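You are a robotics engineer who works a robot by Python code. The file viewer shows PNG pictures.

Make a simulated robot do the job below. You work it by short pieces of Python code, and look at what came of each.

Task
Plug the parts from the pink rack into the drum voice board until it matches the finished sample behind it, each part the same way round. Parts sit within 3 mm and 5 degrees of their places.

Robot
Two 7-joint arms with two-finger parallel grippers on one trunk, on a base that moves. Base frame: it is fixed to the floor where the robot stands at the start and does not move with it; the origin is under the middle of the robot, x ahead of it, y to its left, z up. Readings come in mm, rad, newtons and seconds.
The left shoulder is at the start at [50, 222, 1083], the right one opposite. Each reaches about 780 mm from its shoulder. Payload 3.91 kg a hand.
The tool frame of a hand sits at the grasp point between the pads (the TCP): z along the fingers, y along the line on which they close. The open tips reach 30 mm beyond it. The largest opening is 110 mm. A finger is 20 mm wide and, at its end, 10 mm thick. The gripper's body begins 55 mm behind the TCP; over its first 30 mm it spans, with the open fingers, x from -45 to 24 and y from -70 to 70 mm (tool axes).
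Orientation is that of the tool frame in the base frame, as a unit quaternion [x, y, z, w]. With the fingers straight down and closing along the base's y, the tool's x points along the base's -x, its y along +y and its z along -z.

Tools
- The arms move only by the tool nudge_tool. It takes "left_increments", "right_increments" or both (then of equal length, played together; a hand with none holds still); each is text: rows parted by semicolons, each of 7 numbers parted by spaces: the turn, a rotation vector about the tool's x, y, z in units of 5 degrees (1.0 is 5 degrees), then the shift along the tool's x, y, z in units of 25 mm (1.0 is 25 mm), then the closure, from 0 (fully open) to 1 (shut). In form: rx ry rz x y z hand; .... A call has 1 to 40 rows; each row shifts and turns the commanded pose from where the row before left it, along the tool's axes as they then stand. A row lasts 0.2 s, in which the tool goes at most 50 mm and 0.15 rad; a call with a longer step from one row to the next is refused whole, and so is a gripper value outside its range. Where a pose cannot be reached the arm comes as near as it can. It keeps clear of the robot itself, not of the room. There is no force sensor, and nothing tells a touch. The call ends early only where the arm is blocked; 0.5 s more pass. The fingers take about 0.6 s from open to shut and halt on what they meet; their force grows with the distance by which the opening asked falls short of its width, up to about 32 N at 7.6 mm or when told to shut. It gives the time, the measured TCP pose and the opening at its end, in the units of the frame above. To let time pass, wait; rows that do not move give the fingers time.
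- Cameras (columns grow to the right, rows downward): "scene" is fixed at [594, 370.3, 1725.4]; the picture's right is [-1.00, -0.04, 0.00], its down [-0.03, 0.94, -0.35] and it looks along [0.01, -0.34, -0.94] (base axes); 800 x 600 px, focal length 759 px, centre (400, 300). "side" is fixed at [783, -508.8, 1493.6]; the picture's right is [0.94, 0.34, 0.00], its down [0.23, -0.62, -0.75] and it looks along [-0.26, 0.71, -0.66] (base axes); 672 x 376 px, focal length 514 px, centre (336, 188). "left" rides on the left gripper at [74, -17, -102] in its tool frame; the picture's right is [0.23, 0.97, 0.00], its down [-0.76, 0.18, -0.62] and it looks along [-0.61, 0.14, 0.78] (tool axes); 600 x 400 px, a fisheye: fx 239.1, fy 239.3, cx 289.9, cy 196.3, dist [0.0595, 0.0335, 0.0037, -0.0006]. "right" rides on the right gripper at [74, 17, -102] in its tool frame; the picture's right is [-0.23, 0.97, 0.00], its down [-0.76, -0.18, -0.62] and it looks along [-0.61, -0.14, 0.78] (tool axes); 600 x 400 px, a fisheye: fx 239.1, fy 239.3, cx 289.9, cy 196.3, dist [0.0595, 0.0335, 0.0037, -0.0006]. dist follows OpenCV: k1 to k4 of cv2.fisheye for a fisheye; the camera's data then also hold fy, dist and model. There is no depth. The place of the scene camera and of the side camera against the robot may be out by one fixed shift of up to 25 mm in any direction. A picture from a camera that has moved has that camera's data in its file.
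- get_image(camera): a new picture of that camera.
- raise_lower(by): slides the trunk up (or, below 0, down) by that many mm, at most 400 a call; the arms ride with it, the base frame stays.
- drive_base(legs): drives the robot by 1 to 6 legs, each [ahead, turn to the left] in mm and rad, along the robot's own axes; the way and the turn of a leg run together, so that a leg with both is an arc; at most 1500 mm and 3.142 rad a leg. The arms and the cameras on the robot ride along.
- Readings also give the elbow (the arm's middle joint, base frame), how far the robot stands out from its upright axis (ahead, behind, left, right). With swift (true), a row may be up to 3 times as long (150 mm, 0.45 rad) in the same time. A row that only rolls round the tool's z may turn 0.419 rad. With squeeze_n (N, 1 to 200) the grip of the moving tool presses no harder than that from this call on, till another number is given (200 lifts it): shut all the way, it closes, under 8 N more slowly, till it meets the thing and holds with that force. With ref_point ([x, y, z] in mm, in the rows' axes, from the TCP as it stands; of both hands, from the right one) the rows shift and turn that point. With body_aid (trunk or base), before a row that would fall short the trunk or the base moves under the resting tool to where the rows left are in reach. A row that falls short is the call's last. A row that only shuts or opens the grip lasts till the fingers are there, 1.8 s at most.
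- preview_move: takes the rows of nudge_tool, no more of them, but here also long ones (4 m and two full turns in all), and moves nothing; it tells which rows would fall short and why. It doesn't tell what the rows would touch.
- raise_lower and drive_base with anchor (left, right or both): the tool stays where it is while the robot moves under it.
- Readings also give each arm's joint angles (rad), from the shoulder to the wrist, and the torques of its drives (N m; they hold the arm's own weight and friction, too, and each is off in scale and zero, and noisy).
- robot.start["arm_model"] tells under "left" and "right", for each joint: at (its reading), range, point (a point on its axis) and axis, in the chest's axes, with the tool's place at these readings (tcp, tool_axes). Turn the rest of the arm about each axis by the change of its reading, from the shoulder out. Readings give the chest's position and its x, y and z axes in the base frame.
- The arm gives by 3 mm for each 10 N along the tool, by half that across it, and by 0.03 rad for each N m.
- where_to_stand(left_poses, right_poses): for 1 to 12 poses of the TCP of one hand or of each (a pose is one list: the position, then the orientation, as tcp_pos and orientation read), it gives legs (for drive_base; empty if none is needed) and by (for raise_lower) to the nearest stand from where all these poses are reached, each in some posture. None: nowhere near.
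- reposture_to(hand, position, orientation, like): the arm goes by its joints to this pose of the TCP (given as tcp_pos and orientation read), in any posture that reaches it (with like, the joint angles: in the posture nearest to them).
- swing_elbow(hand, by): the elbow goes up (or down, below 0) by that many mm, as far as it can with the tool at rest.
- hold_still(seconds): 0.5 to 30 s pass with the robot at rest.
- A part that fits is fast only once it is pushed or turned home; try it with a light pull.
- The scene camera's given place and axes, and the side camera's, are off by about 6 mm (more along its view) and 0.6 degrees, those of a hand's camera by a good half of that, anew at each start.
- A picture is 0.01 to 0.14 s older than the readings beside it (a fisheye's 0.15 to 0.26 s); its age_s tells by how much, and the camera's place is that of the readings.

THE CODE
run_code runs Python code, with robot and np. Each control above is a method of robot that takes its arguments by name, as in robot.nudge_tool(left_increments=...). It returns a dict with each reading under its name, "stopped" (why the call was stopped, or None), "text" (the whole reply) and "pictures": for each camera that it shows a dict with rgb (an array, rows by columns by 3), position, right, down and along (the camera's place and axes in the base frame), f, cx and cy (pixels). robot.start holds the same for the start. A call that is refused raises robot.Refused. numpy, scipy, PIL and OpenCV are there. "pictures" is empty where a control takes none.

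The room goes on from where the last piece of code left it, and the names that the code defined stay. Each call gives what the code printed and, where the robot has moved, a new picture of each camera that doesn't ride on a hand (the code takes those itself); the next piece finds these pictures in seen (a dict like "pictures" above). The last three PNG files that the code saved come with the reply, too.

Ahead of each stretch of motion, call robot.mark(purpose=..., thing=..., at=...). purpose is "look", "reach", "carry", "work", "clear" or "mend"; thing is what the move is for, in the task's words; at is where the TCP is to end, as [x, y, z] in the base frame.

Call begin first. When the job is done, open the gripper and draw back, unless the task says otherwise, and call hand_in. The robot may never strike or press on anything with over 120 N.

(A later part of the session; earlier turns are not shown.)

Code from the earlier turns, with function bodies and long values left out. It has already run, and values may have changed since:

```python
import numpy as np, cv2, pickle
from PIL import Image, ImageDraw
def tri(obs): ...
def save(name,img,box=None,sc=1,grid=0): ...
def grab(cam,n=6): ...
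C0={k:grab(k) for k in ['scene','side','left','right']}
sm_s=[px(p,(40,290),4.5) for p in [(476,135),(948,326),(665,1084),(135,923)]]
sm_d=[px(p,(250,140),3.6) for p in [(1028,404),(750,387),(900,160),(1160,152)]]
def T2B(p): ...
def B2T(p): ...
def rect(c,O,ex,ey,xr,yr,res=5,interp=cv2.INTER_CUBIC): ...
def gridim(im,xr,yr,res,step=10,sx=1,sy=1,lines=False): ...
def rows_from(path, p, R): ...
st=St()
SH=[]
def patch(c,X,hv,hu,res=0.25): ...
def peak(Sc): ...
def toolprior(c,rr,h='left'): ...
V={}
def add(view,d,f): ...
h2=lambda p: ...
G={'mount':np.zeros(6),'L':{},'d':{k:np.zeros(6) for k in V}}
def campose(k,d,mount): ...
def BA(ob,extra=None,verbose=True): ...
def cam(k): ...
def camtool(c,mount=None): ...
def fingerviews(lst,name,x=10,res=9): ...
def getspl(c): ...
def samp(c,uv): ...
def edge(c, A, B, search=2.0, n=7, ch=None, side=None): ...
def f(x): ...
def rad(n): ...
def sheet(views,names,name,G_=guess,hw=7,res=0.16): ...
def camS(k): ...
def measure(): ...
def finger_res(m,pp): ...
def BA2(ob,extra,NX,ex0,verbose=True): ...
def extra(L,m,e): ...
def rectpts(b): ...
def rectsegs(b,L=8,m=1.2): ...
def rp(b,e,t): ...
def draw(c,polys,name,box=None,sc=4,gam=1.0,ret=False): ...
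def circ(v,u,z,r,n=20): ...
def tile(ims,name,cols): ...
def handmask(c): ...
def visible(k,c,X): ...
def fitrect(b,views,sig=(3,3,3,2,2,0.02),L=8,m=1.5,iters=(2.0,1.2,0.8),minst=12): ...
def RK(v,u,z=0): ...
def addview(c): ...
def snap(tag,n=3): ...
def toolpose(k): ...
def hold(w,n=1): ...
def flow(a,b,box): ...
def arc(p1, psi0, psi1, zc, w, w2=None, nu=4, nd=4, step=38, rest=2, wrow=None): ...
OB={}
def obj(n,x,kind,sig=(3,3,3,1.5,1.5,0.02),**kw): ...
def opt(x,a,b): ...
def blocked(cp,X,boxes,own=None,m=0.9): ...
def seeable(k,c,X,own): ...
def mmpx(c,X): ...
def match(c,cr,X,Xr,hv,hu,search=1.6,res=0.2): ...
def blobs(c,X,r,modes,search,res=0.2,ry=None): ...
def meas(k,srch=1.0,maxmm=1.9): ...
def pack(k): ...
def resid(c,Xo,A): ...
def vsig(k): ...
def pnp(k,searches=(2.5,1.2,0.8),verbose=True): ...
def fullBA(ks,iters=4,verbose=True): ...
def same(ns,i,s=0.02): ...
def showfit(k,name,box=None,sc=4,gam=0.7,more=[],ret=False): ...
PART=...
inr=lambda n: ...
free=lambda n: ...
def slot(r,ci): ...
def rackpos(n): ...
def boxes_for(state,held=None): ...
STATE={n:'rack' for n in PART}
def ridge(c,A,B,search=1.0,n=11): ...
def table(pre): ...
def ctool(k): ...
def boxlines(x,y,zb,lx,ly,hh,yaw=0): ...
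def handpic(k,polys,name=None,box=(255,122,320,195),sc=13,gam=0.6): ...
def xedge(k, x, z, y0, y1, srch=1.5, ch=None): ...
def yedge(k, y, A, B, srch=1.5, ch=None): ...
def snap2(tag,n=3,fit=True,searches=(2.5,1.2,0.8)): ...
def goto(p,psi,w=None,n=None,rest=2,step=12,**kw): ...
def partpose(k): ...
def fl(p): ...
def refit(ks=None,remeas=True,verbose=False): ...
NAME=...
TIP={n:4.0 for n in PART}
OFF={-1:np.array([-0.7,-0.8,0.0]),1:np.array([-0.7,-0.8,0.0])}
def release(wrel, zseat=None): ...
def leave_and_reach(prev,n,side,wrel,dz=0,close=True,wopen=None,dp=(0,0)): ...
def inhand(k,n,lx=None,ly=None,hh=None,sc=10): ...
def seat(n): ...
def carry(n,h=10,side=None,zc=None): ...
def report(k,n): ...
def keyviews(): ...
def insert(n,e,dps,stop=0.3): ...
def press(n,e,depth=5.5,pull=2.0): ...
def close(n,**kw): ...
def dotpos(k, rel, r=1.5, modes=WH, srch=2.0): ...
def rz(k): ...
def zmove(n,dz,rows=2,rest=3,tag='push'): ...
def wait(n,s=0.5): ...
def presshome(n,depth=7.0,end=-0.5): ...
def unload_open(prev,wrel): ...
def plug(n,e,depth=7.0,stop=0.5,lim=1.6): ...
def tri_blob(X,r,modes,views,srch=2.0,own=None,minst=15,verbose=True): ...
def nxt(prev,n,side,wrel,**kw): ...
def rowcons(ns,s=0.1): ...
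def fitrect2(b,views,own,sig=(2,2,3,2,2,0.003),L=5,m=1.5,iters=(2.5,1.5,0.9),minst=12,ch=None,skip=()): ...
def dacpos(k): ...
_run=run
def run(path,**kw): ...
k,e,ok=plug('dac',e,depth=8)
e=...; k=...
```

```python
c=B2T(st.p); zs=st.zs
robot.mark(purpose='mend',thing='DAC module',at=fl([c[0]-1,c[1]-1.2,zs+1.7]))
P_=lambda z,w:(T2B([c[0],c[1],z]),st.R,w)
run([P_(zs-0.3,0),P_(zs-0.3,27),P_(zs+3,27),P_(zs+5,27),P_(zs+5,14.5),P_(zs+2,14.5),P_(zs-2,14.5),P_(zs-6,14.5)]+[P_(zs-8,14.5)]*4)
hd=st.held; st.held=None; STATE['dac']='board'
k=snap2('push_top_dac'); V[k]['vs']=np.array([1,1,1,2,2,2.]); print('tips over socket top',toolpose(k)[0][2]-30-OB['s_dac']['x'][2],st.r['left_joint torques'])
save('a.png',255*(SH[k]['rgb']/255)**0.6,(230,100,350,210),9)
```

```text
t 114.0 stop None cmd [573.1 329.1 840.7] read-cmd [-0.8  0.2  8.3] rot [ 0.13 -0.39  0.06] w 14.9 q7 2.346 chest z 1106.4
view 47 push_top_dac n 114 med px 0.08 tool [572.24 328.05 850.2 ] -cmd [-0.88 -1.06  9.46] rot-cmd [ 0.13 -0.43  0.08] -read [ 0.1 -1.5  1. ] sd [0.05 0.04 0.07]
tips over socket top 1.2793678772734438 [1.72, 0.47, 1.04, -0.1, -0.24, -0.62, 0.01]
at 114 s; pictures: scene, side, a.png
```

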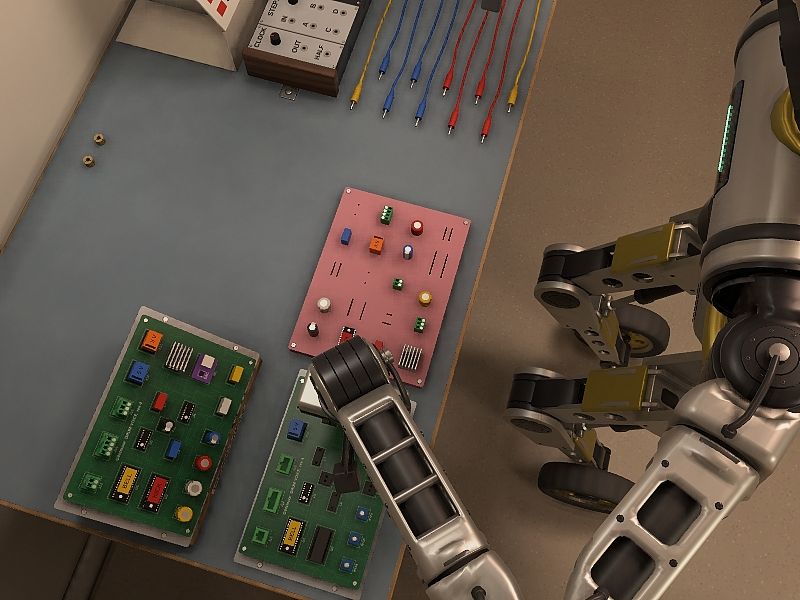

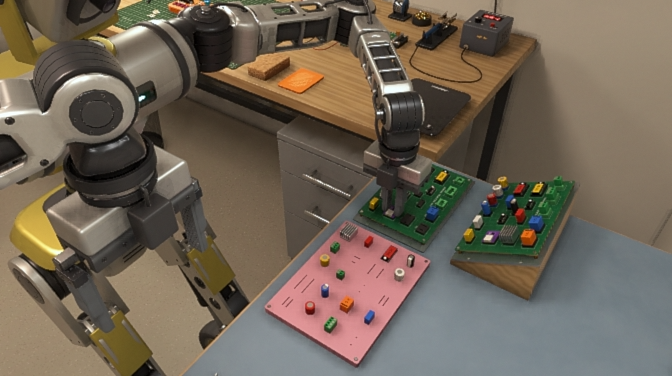

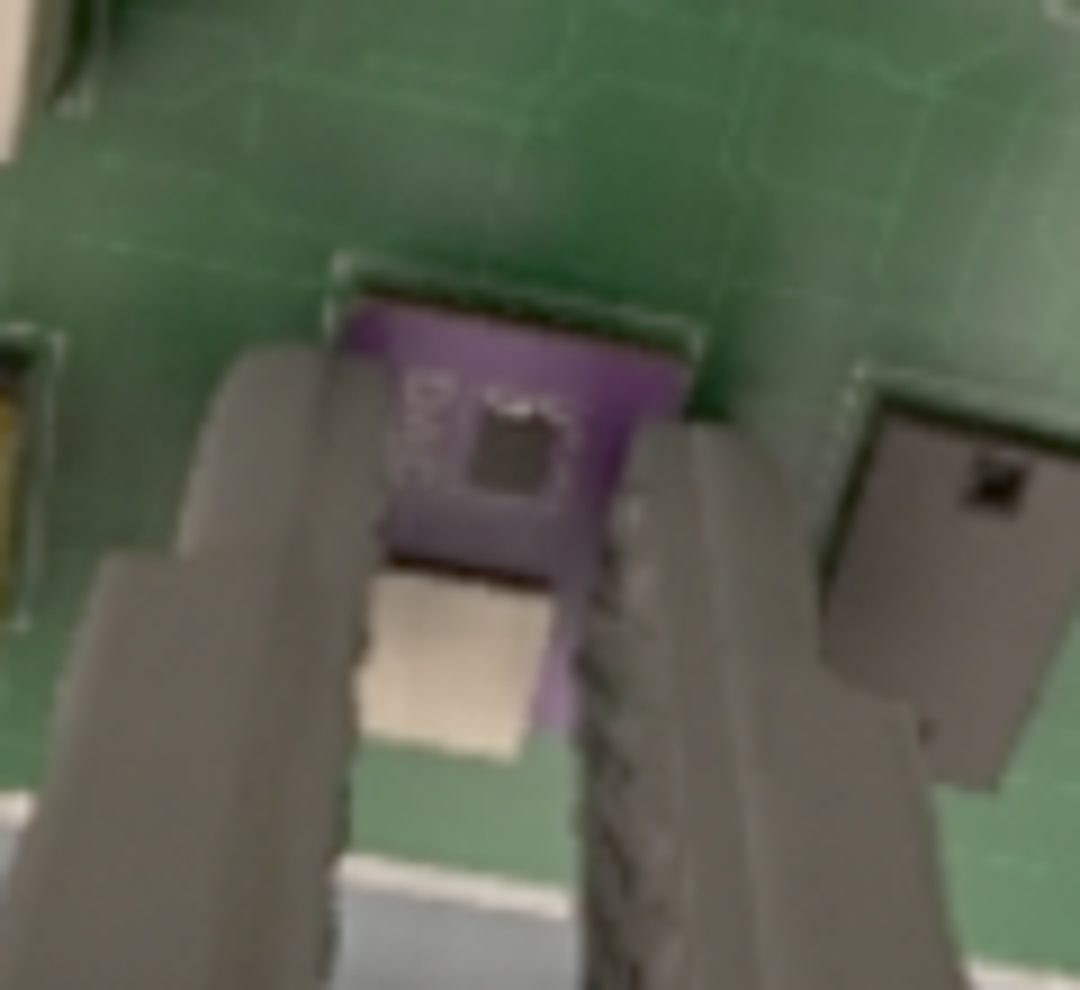

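```python
z0=toolpose(k)[0][2]
run([P_(z0+0.2,14.5),P_(z0+0.2,14.5),P_(z0+0.2,0)]); k=snap2('in_can'); V[k]['vs']=np.array([1,1,1,2,2,2.]); print(st.r['left_joint torques'])
if st.r['left_width']>6:
    st.zs=toolpose(k)[0][2]; STATE['dac']='hand'; p,R=toolpose(k); st.held=R.T@(seat('dac')-p)
    k,e=zmove('dac',1.5,rows=1,rest=3,tag='pull'); print(flow(SH[k-1]['rgb'],SH[k]['rgb'],(278,142,295,185)))
save('a.png',255*(SH[k]['rgb']/255)**0.6,(230,100,350,210),9)
```

```text
t 115.0 stop None cmd [573.1 329.1 850.4] read-cmd [-0.6 -0.   0.2] rot [-0.02  0.16 -0.1 ] w 10.9 q7 2.342 chest z 1106.1
view 48 in_can n 119 med px 0.08 tool [572.03 328.1  851.47] -cmd [-1.09 -1.01  1.06] rot-cmd [ 0.    0.1  -0.01] -read [-0.3 -0.8  0.4] sd [0.05 0.04 0.06]
[7.24, 1.28, 6.39, -0.22, -0.6, -0.13, -0.01]
t 115.9 stop None cmd [573.1 329.1 853. ] read-cmd [-0.6 -0.  -2.4] rot [-0.02  0.16 -0.1 ] w 10.9 q7 2.344 chest z 1106.1
view 49 pull_dac n 121 med px 0.08 tool [572.03 328.1  851.47] -cmd [-1.09 -1.01 -1.5 ] rot-cmd [ 0.    0.09 -0.04] -read [-0.2 -0.8  0.4] sd [0.05 0.04 0.06]
   part-seat [0.01 0.   0.  ] yaw -0.04 torques [8.29, 1.75, 7.4, 0.37]
   readings z - seat -0.23
[-0.01 -0.  ]
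at 116 s; pictures: scene, side, a.png
```

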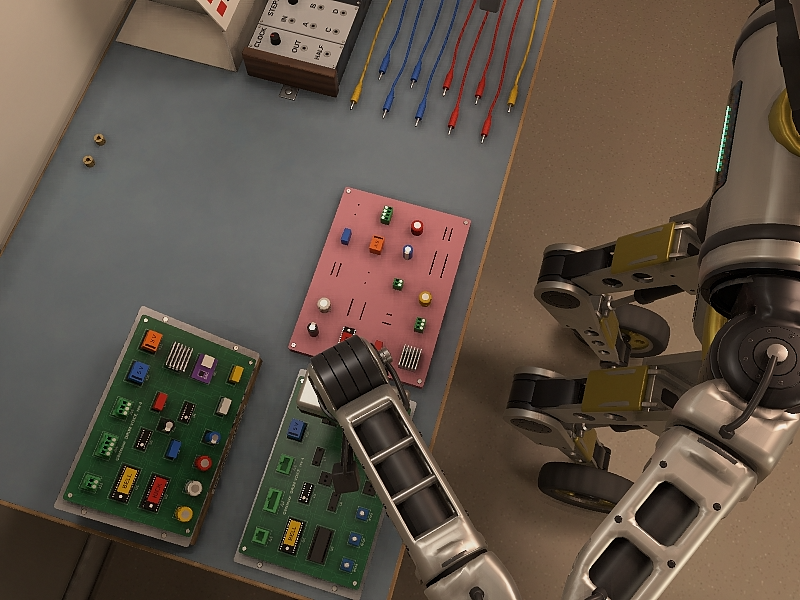

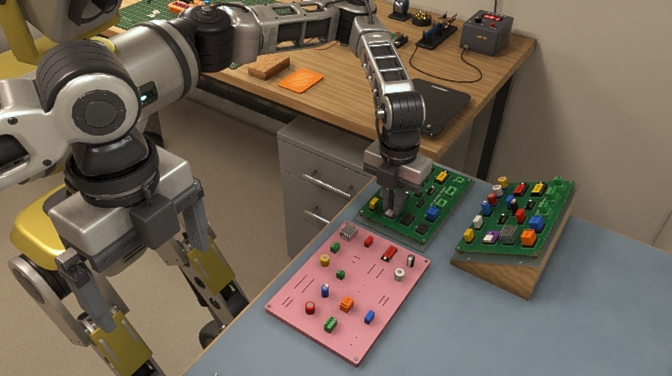

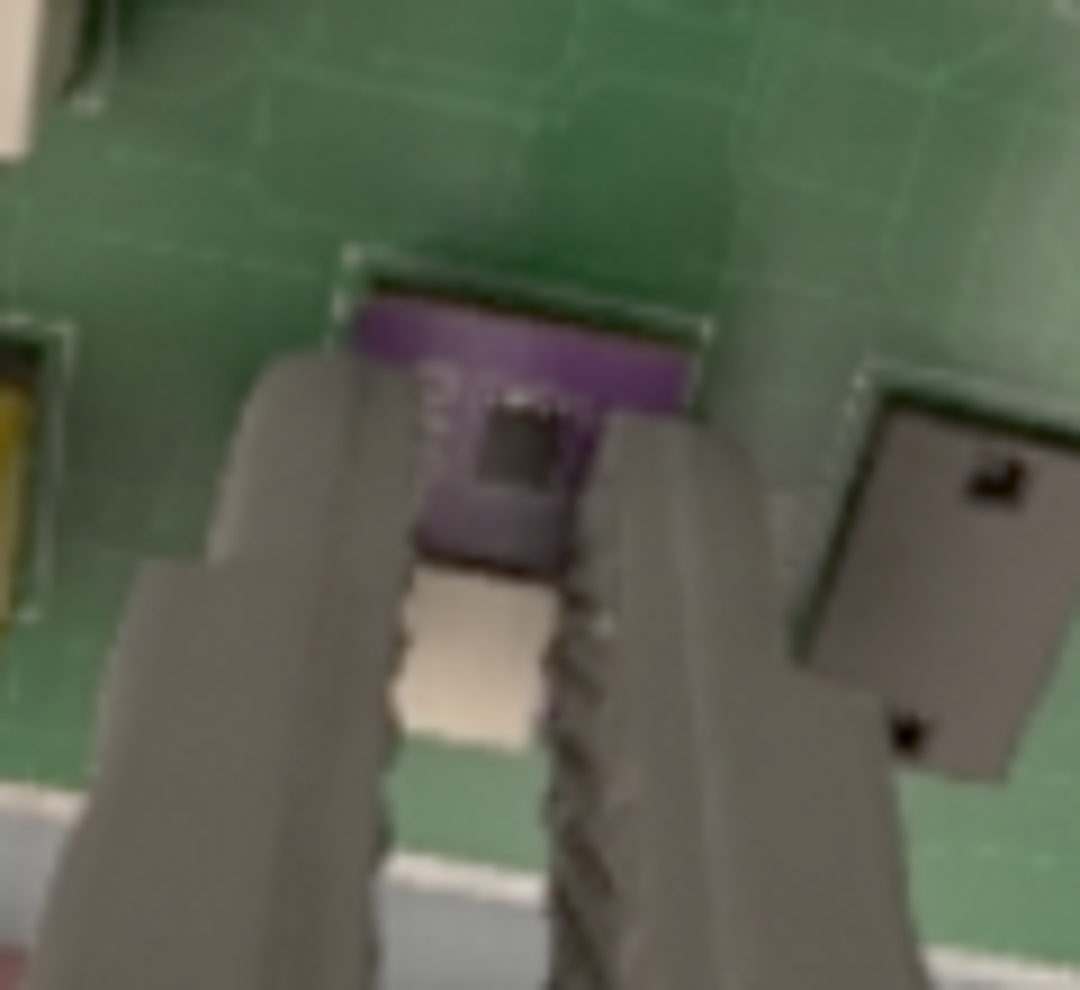

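```python
def unload_open(prev,wrel):
    c=B2T(st.p); robot.mark(purpose='clear',thing=NAME[prev],at=fl([c[0],c[1],st.zs+20]))
    path=[]
    if c[2]<st.zs-1.5: path=[(T2B([c[0],c[1],st.zs-1.2]),st.R,st.w)]
    p=path[-1][0] if path else st.p
    run(path+[(p,st.R,wrel)]); STATE[prev]='board'; st.held=None
OFF[1]=np.array([-0.6,-0.9,0.1]); TIP['sink']=6
k=nxt('dac','sink',1,19,wopen=34)
tile([handpic(k,boxlines(*st.held,28,23,16),box=(245,110,330,205),sc=8),showfit(k,None,(120,0,450,240),3,ret=True)],'a.png',2)
```

```text
t 116.7 stop None cmd [573.1 329.1 853. ] read-cmd [0.7 0.8 0.6] rot [ 0.   0.  -0.1] w 18.8 q7 2.342 chest z 1106.2
t 119.8 stop None cmd [535.9 235.9 848.7] read-cmd [0.6 0.1 0.7] rot [ 0.    0.   -0.14] w 20.7 q7 2.71 chest z 1107.4
view 50 grip_sink n 94 med px 0.13 tool [535.33 234.42 849.75] -cmd [-0.53 -1.52  1.03] rot-cmd [-0.13  0.06  0.04] -read [-0.8 -1.5 -0.2] sd [0.05 0.06 0.09]
slot in tool frame [ 0.7  -0.03 36.92]
at 120 s; pictures: scene, side, a.png
```

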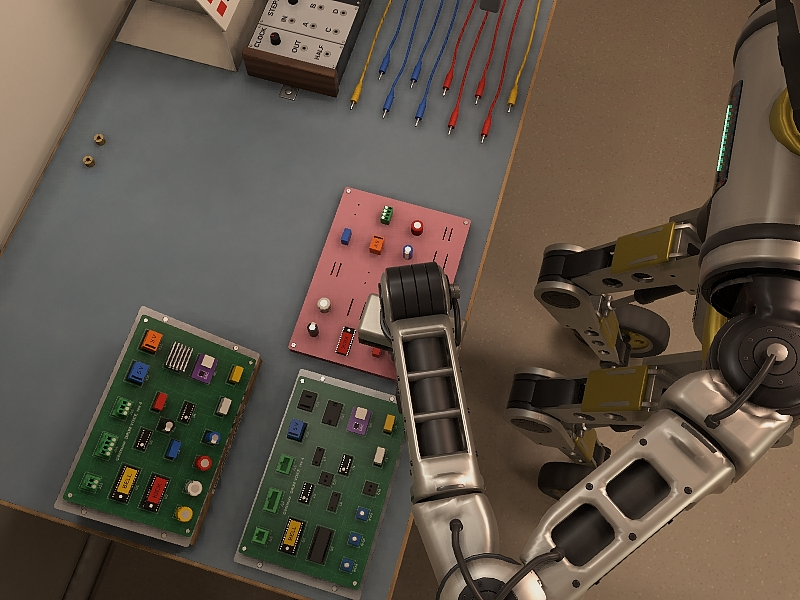

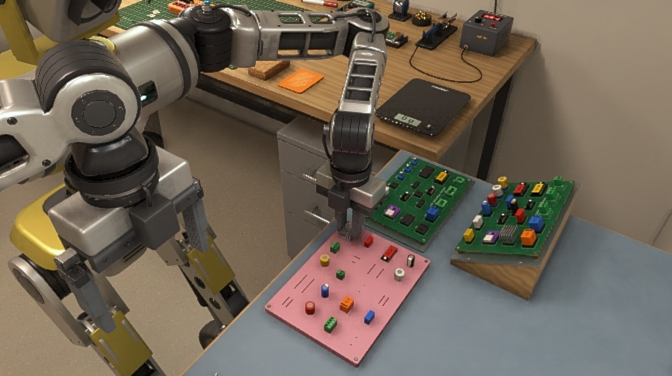

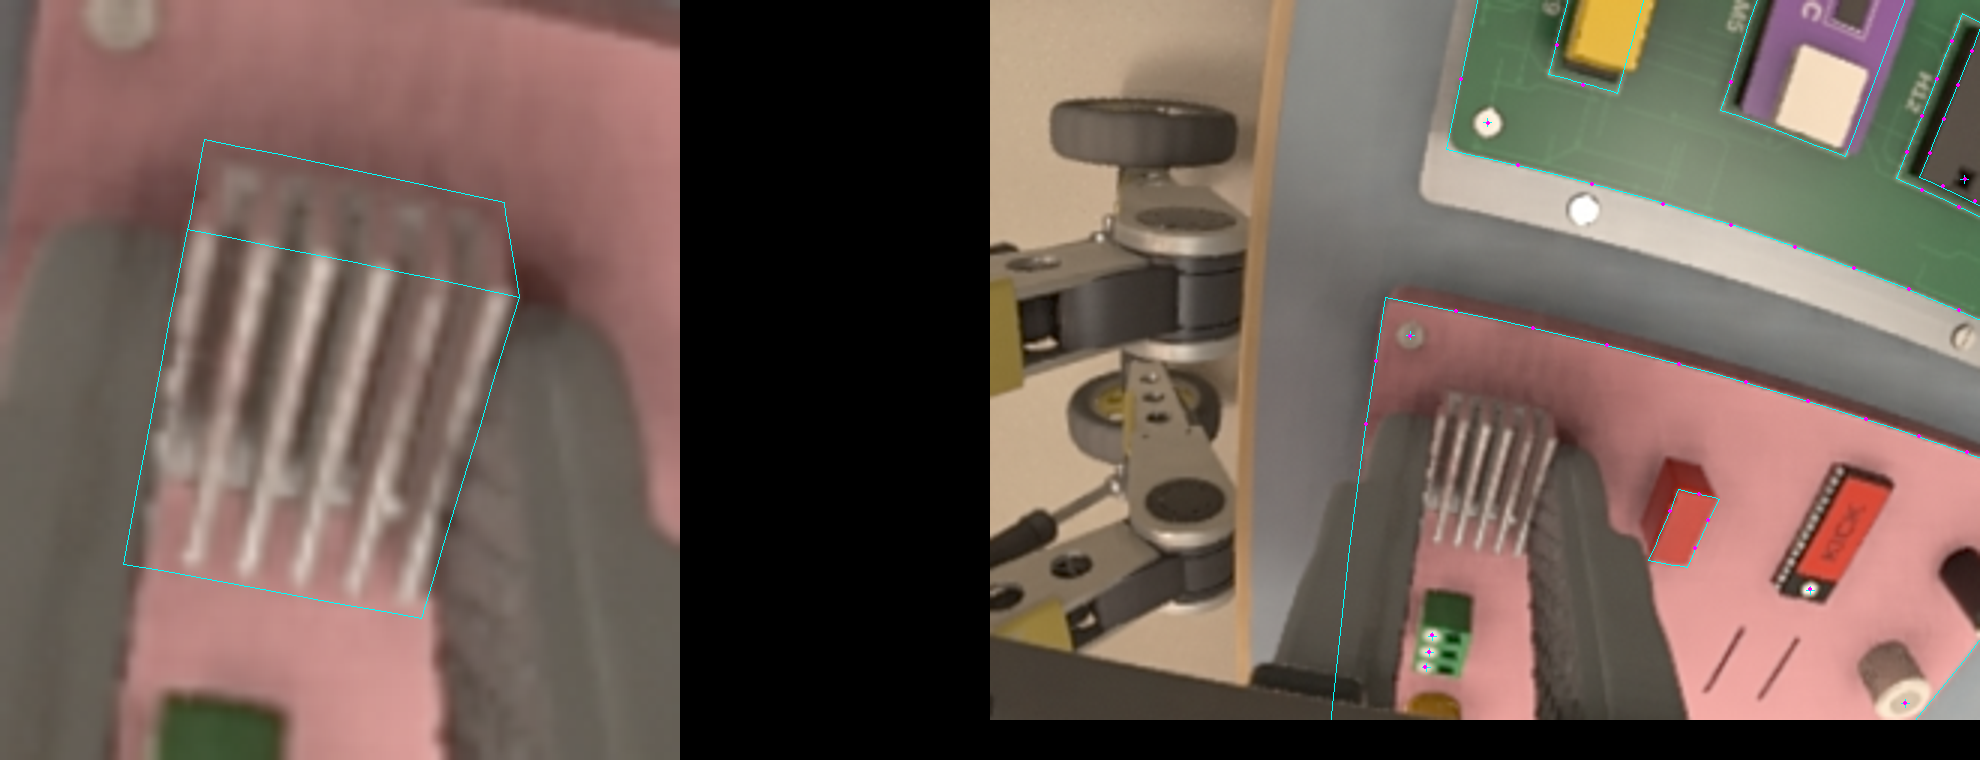

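```python
PART['sink']=('D',0,22,28,15,0)
refit(keyviews()); p,R=toolpose(k); loc=R.T@(rackpos('sink')-p); print(loc); st.held=np.array([loc[0],0,loc[2]])
OFF[1]=np.array([-1.0,-1.2,0.4])
k=carry('sink',h=11)
print(flow(SH[k-1]['rgb'],SH[k]['rgb'],(274,146,298,160)))
tile([inhand(k,'sink',sc=9),showfit(k,None,(120,0,450,240),3,ret=True)],'a.png',2); table(('h_s','s_s'))
```

```text
[ 0.4672 -0.0872 37.1067]
t 122.7 stop None cmd [606.9 327.9 866.9] read-cmd [-0.9 -1.2 -0.5] rot [ 0.    0.   -0.12] w 20.7 q7 2.292 chest z 1107.4
view 51 hover_sink n 83 med px 0.10 tool [606.55 326.85 866.93] -cmd [-0.38 -1.03  0.07] rot-cmd [-0.02 -0.05 -0.03] -read [ 0.9 -0.4 -0.1] sd [0.07 0.06 0.08]
   part-seat [ 0.66  0.15 10.67] yaw -0.03 torques [7.77, 1.74, 5.99, 0.53]
[ 0.16 -0.07]
x from bottom front 0.18 top front 0.09 top rear nan | y sides -11.59 11.41 mid -0.09
s_sink [605.93 327.14 819.05  17.9   28.01] 0.09 [0.12 0.15 0.19] 340
h_sink0 [605.87 316.14 819.07   0.     0.  ] 0.0 [0.15 0.17 0.2 ] 44
h_sink1 [605.95 337.92 819.06   0.     0.  ] 0.0 [0.15 0.17 0.2 ] 58
at 123 s; pictures: scene, side, a.png
```

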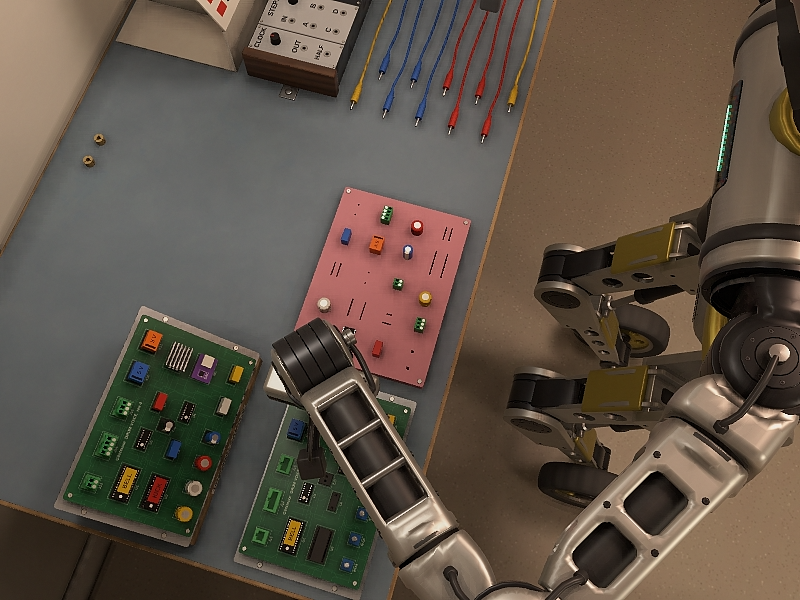

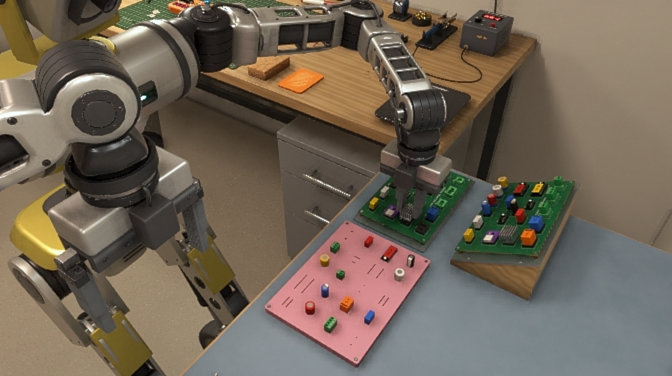

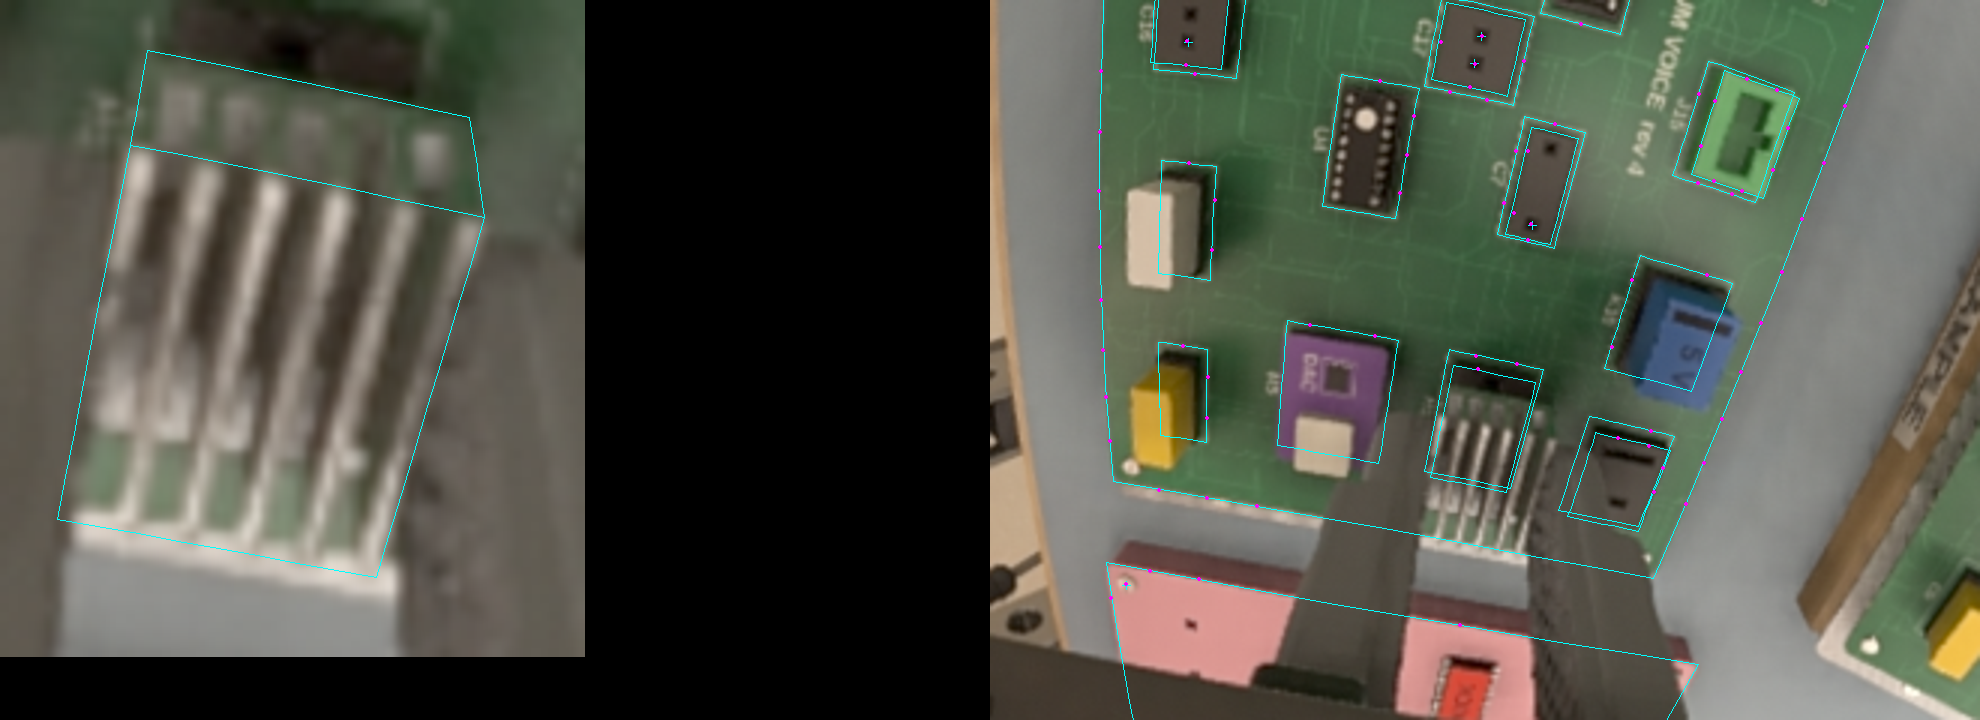

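```python
cs=grab('scene',4)
def crop(img,box,sc,gam=0.7):
    im=Image.fromarray((255*(np.clip(img,0,255)/255)**gam).astype(np.uint8)).crop(box); return im.resize((int(im.width*sc),int(im.height*sc)),Image.BICUBIC)
tile([crop(C0['scene']['rgb'],(390,338,430,378),11),crop(C0['scene']['rgb'],(160,337,200,377),11),crop(cs['rgb'],(160,337,200,377),11),
 crop(SH[50]['rgb'],(256,124,316,192),6.5),crop(SH[51]['rgb'],(256,124,316,192),6.5),crop(SH[5]['rgb'],(0,60,60,140),5.5)],'a.png',3)
```

```text
at 123 s; pictures: a.png
```

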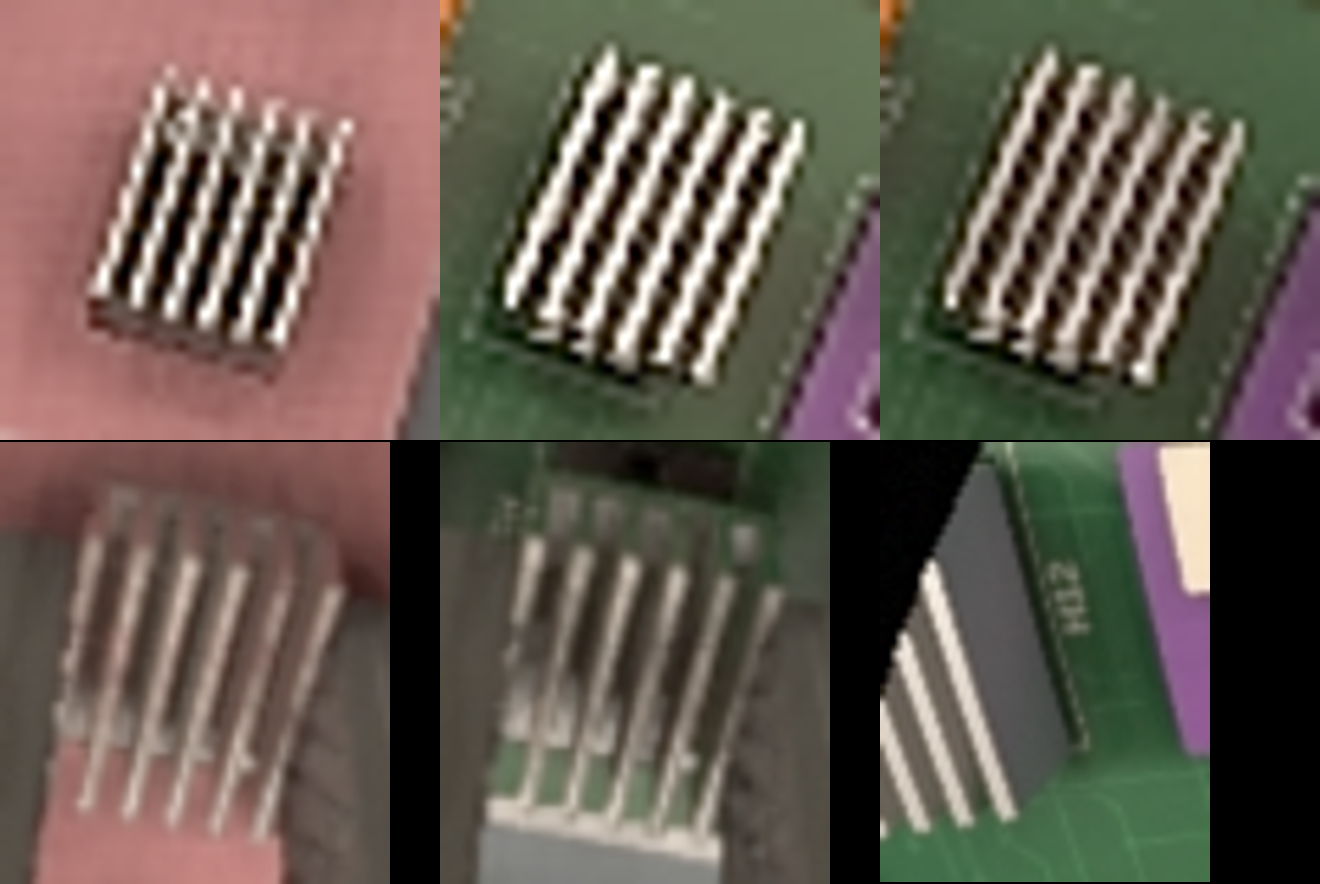

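```python
X,e_=tri([(cam('scene'),np.array([406.05,348.6])),(cam(50),np.array([292.9,172.5]))]); print(X-rackpos('sink'),e_)
d=X-rackpos('sink')
# sample frame from its screws
Xs=[tri([(cam('scene'),p),(campose('side',G['d']['side'],G['mount']),q)])[0] for p,q in zip(sm_s,sm_d)]
eu=Xs[3]-Xs[0]; eu/=np.linalg.norm(eu); ev=Xs[0]-Xs[1]; ev/=np.linalg.norm(ev); en=np.cross(ev,eu)
bsm=np.mean([OB['bs%d'%i]['x'][:3] for i in range(4)],0); Om=np.mean([Xs[0],Xs[1],Xs[3],Xs[1]+Xs[3]-Xs[0]],0)
def SM(P): q=np.asarray(P)-bsm; return Om+q[0]*ev+q[1]*eu+q[2]*en
c2=dict(cam('scene')); c2['rgb']=cs['rgb']; c2.pop('spl',None); c1=cam('scene')
ims=[]
for c_ in(c1,c2):
    ims.append(gridim(rect(c_,SM(OB['s_sink']['x'][:3]+[0,0,d[2]]),-eu,-ev,(-22,22),(-18,18),12),(-22,22),(-18,18),12,5))
ims.append(gridim(rect(c1,rackpos('sink')+[0,0,d[2]],np.array([0,-1.,0]),np.array([-1.,0,0]),(-22,22),(-18,18),12),(-22,22),(-18,18),12,5))
ims.append(gridim(rect(cam(50),rackpos('sink')+[0,0,d[2]],np.array([0,-1.,0]),np.array([-1.,0,0]),(-22,22),(-18,18),12)*1.4,(-22,22),(-18,18),12,5))
for j in(1,2): ims.append(gridim(rect(cam(j),SM(OB['s_sink']['x'][:3]+[0,0,d[2]]),-eu,-ev,(-22,22),(-18,18),12)*1.3,(-22,22),(-18,18),12,5))
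tile(ims,'a.png',2)
```

```text
[  8.067  -10.8677   5.8813] [array([-0.2, -0. ]), array([-0.4,  0. ])]
at 123 s; pictures: a.png
```

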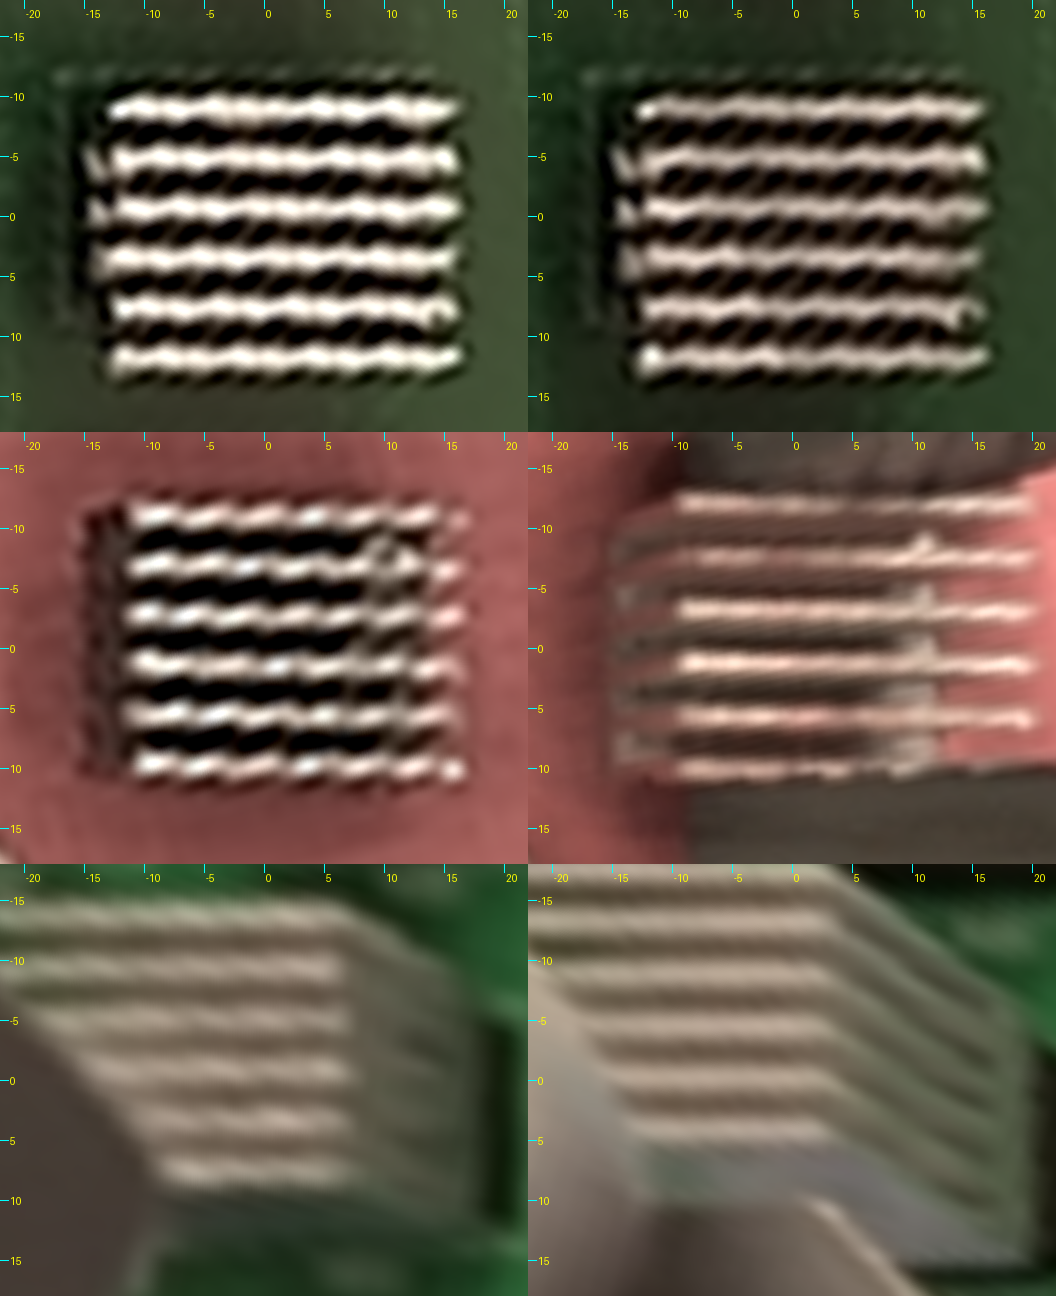

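```python
st.held[:2]=[0.35,-0.05]; e,dps=report(51,'sink')
k,e,ok=plug('sink',e,depth=9.5)
if ok: k,e=zmove('sink',1.6,rows=2,rest=3,tag='pull')
print(flow(SH[51]['rgb'],SH[k]['rgb'],(274,146,298,160)))
tile([inhand(k,'sink',sc=9)],'a.png',1)
```

```text
part-seat [ 0.61  0.04 10.67] yaw -0.03 torques [7.77, 1.74, 5.99, 0.53]
t 124.2 stop None cmd [606.3 327.8 856.7] read-cmd [-0.2 -0.  -0.4] rot [ 0.02 -0.16 -0.12] w 20.7 q7 2.293 chest z 1109.7
view 52 in_sink n 80 med px 0.11 tool [605.65 326.64 857.54] -cmd [-0.67 -1.2   0.84] rot-cmd [ 0.02 -0.13  0.01] -read [ 0.  -0.3  0.6] sd [0.06 0.05 0.07]
   part-seat [-0.24 -0.14  1.28] yaw 0.01 torques [6.98, 1.22, 5.58, 0.47]
t 125.5 stop None cmd [606.3 327.8 846.8] read-cmd [-1.  -0.6  9.3] rot [ 0.04 -0.32 -0.12] w 20.7 q7 2.29 chest z 1110.6
view 53 push_sink n 79 med px 0.11 tool [605.84 326.86 856.2 ] -cmd [-0.49 -0.98  9.44] rot-cmd [ 0.04 -0.24 -0.  ] -read [ 0.9 -0.1  0.1] sd [0.06 0.05 0.07]
   part-seat [ 0.01  0.09 -0.06] yaw -0.0 torques [1.98, 0.7, 1.1, 0.38]
t 126.6 stop None cmd [606.3 327.8 857.8] read-cmd [-0.9 -0.6 -1.7] rot [ 0.02 -0.16 -0.12] w 20.7 q7 2.293 chest z 1109.7
view 54 pull_sink n 80 med px 0.11 tool [605.98 326.92 856.2 ] -cmd [-0.34 -0.92 -1.6 ] rot-cmd [-0.03 -0.08 -0.03] -read [ 0.9 -0.1 -0.4] sd [0.06 0.05 0.07]
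   part-seat [ 0.06  0.11 -0.06] yaw -0.03 torques [9.94, 0.59, 8.39, 1.09]
   readings z - seat 0.10
[-0.06  0.28]
x from bottom front 0.11 top front 0.09 top rear 0.58 | y sides -11.21 10.84 mid -0.19
at 127 s; pictures: scene, side, a.png
```

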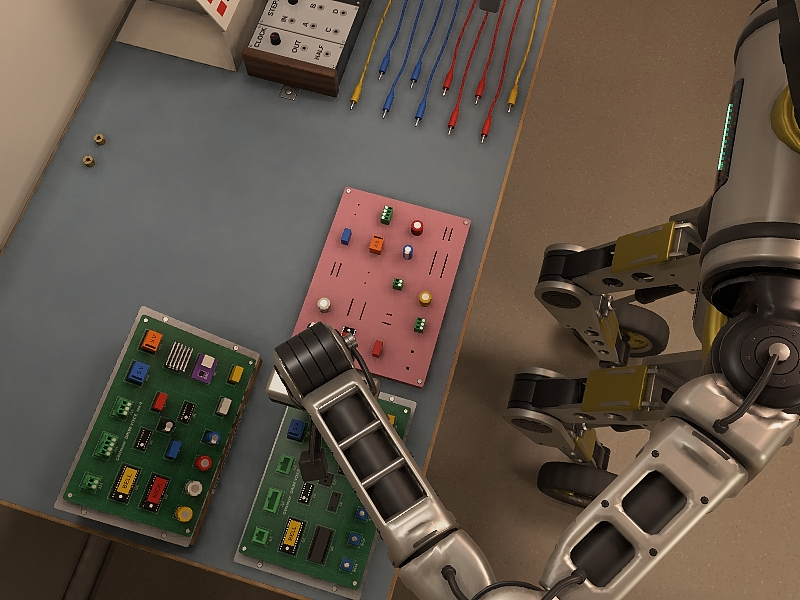

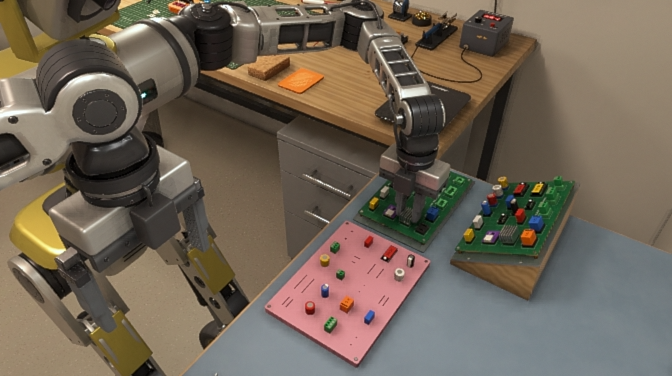

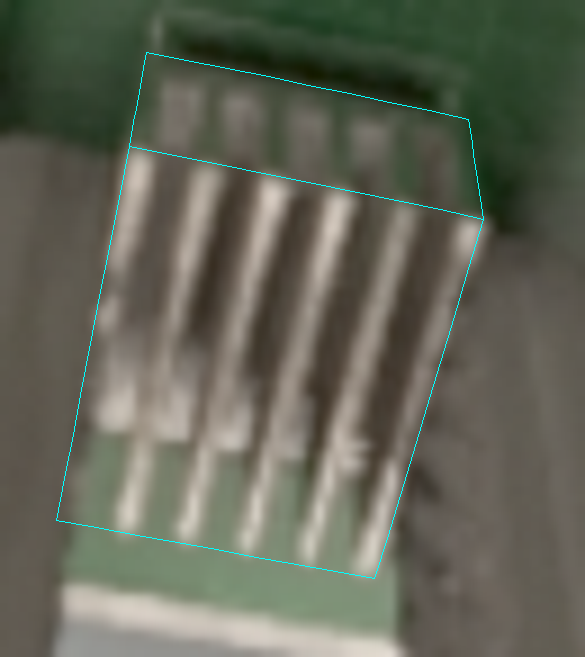

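```python
OFF[1]=np.array([-0.6,-1.0,0.5]); TIP['kick']=1.3
k=nxt('sink','kick',1,27)
print(dotpos(k,np.array([-14.08,0,-4.7]),1.6))
tile([inhand(k,'kick',35,14,4.6),showfit(k,None,(120,0,450,240),3,ret=True)],'a.png',2)
```

```text
t 127.4 stop None cmd [606.3 327.8 857.8] read-cmd [ 0.2 -1.7  0.9] rot [ 0.02 -0.16 -0.12] w 27.0 q7 2.293 chest z 1109.9
t 130.5 stop None cmd [619.7 236.4 843.4] read-cmd [-0.2 -1.2  0.7] rot [-0.07 -0.09 -0.15] w 14.5 q7 2.513 chest z 1109.2
view 55 grip_kick n 64 med px 0.07 tool [619.28 235.46 844.87] -cmd [-0.45 -0.96  1.42] rot-cmd [-0.01 -0.03 -0.02] -read [ 0.4 -0.6  0.5] sd [0.06 0.04 0.08]
slot in tool frame [-0.03 -0.16 32.22]
[-0.07  0.08 32.22]
x from bottom front 0.01 top front -0.93 top rear -0.13 | y sides -6.63 6.65 mid 0.01
at 131 s; pictures: scene, side, a.png
```

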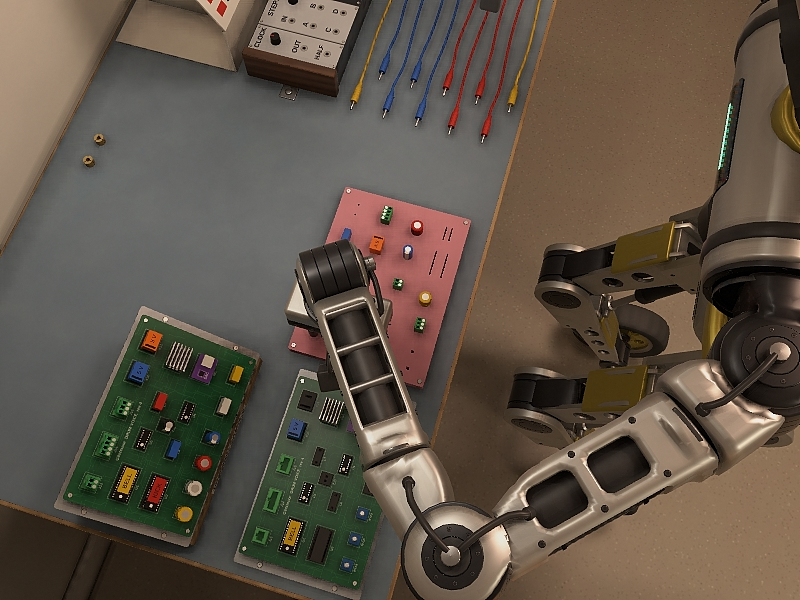

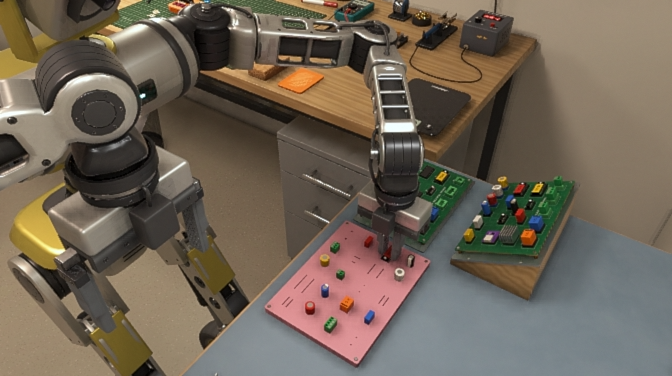

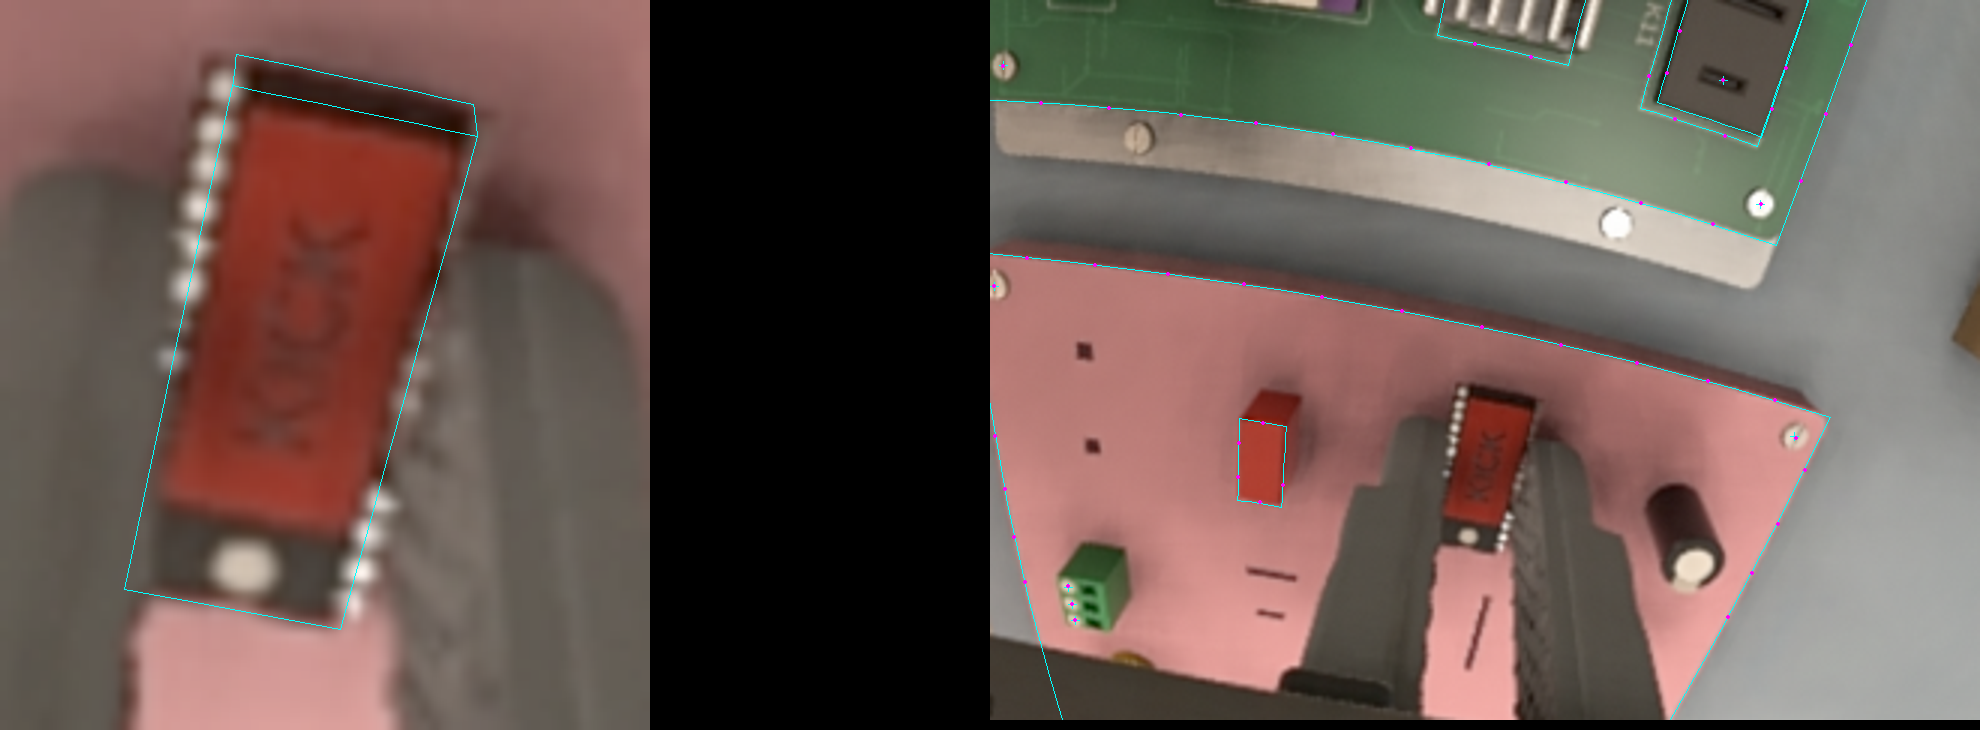

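```python
st.held[0]=-0.05; OFF[-1]=np.array([-0.6,-1.1,0.3])
k=carry('kick',h=9)
refit(keyviews()); e,dps=report(k,'kick'); print(dotpos(k,np.array([-14.08,0,-4.7]),1.6))
tile([inhand(k,'kick',35,14,4.6),showfit(k,None,(120,0,450,240),3,ret=True)],'a.png',2)
```

```text
t 137.4 stop None cmd [572.4 475.6 860.1] read-cmd [-0.1 -1.8 -0.6] rot [-0.09  0.07  0.11] w 14.5 q7 -1.285 chest z 1102.6
view 56 hover_kick n 121 med px 0.09 tool [571.54 474.38 860.69] -cmd [-0.83 -1.19  0.62] rot-cmd [-0.18 -0.01  0.17] -read [-0.1 -0.6  0.7] sd [0.06 0.05 0.07]
   part-seat [-0.22 -0.2   9.32] yaw 0.17 torques [5.4, 2.46, 5.9, 0.04]
   part-seat [-0.22 -0.28  9.35] yaw 0.16 torques [5.4, 2.46, 5.9, 0.04]
[-0.1   0.1  32.22]
x from bottom front 0.12 top front -0.95 top rear -0.08 | y sides -6.79 6.60 mid -0.09
at 137 s; pictures: scene, side, a.png
```

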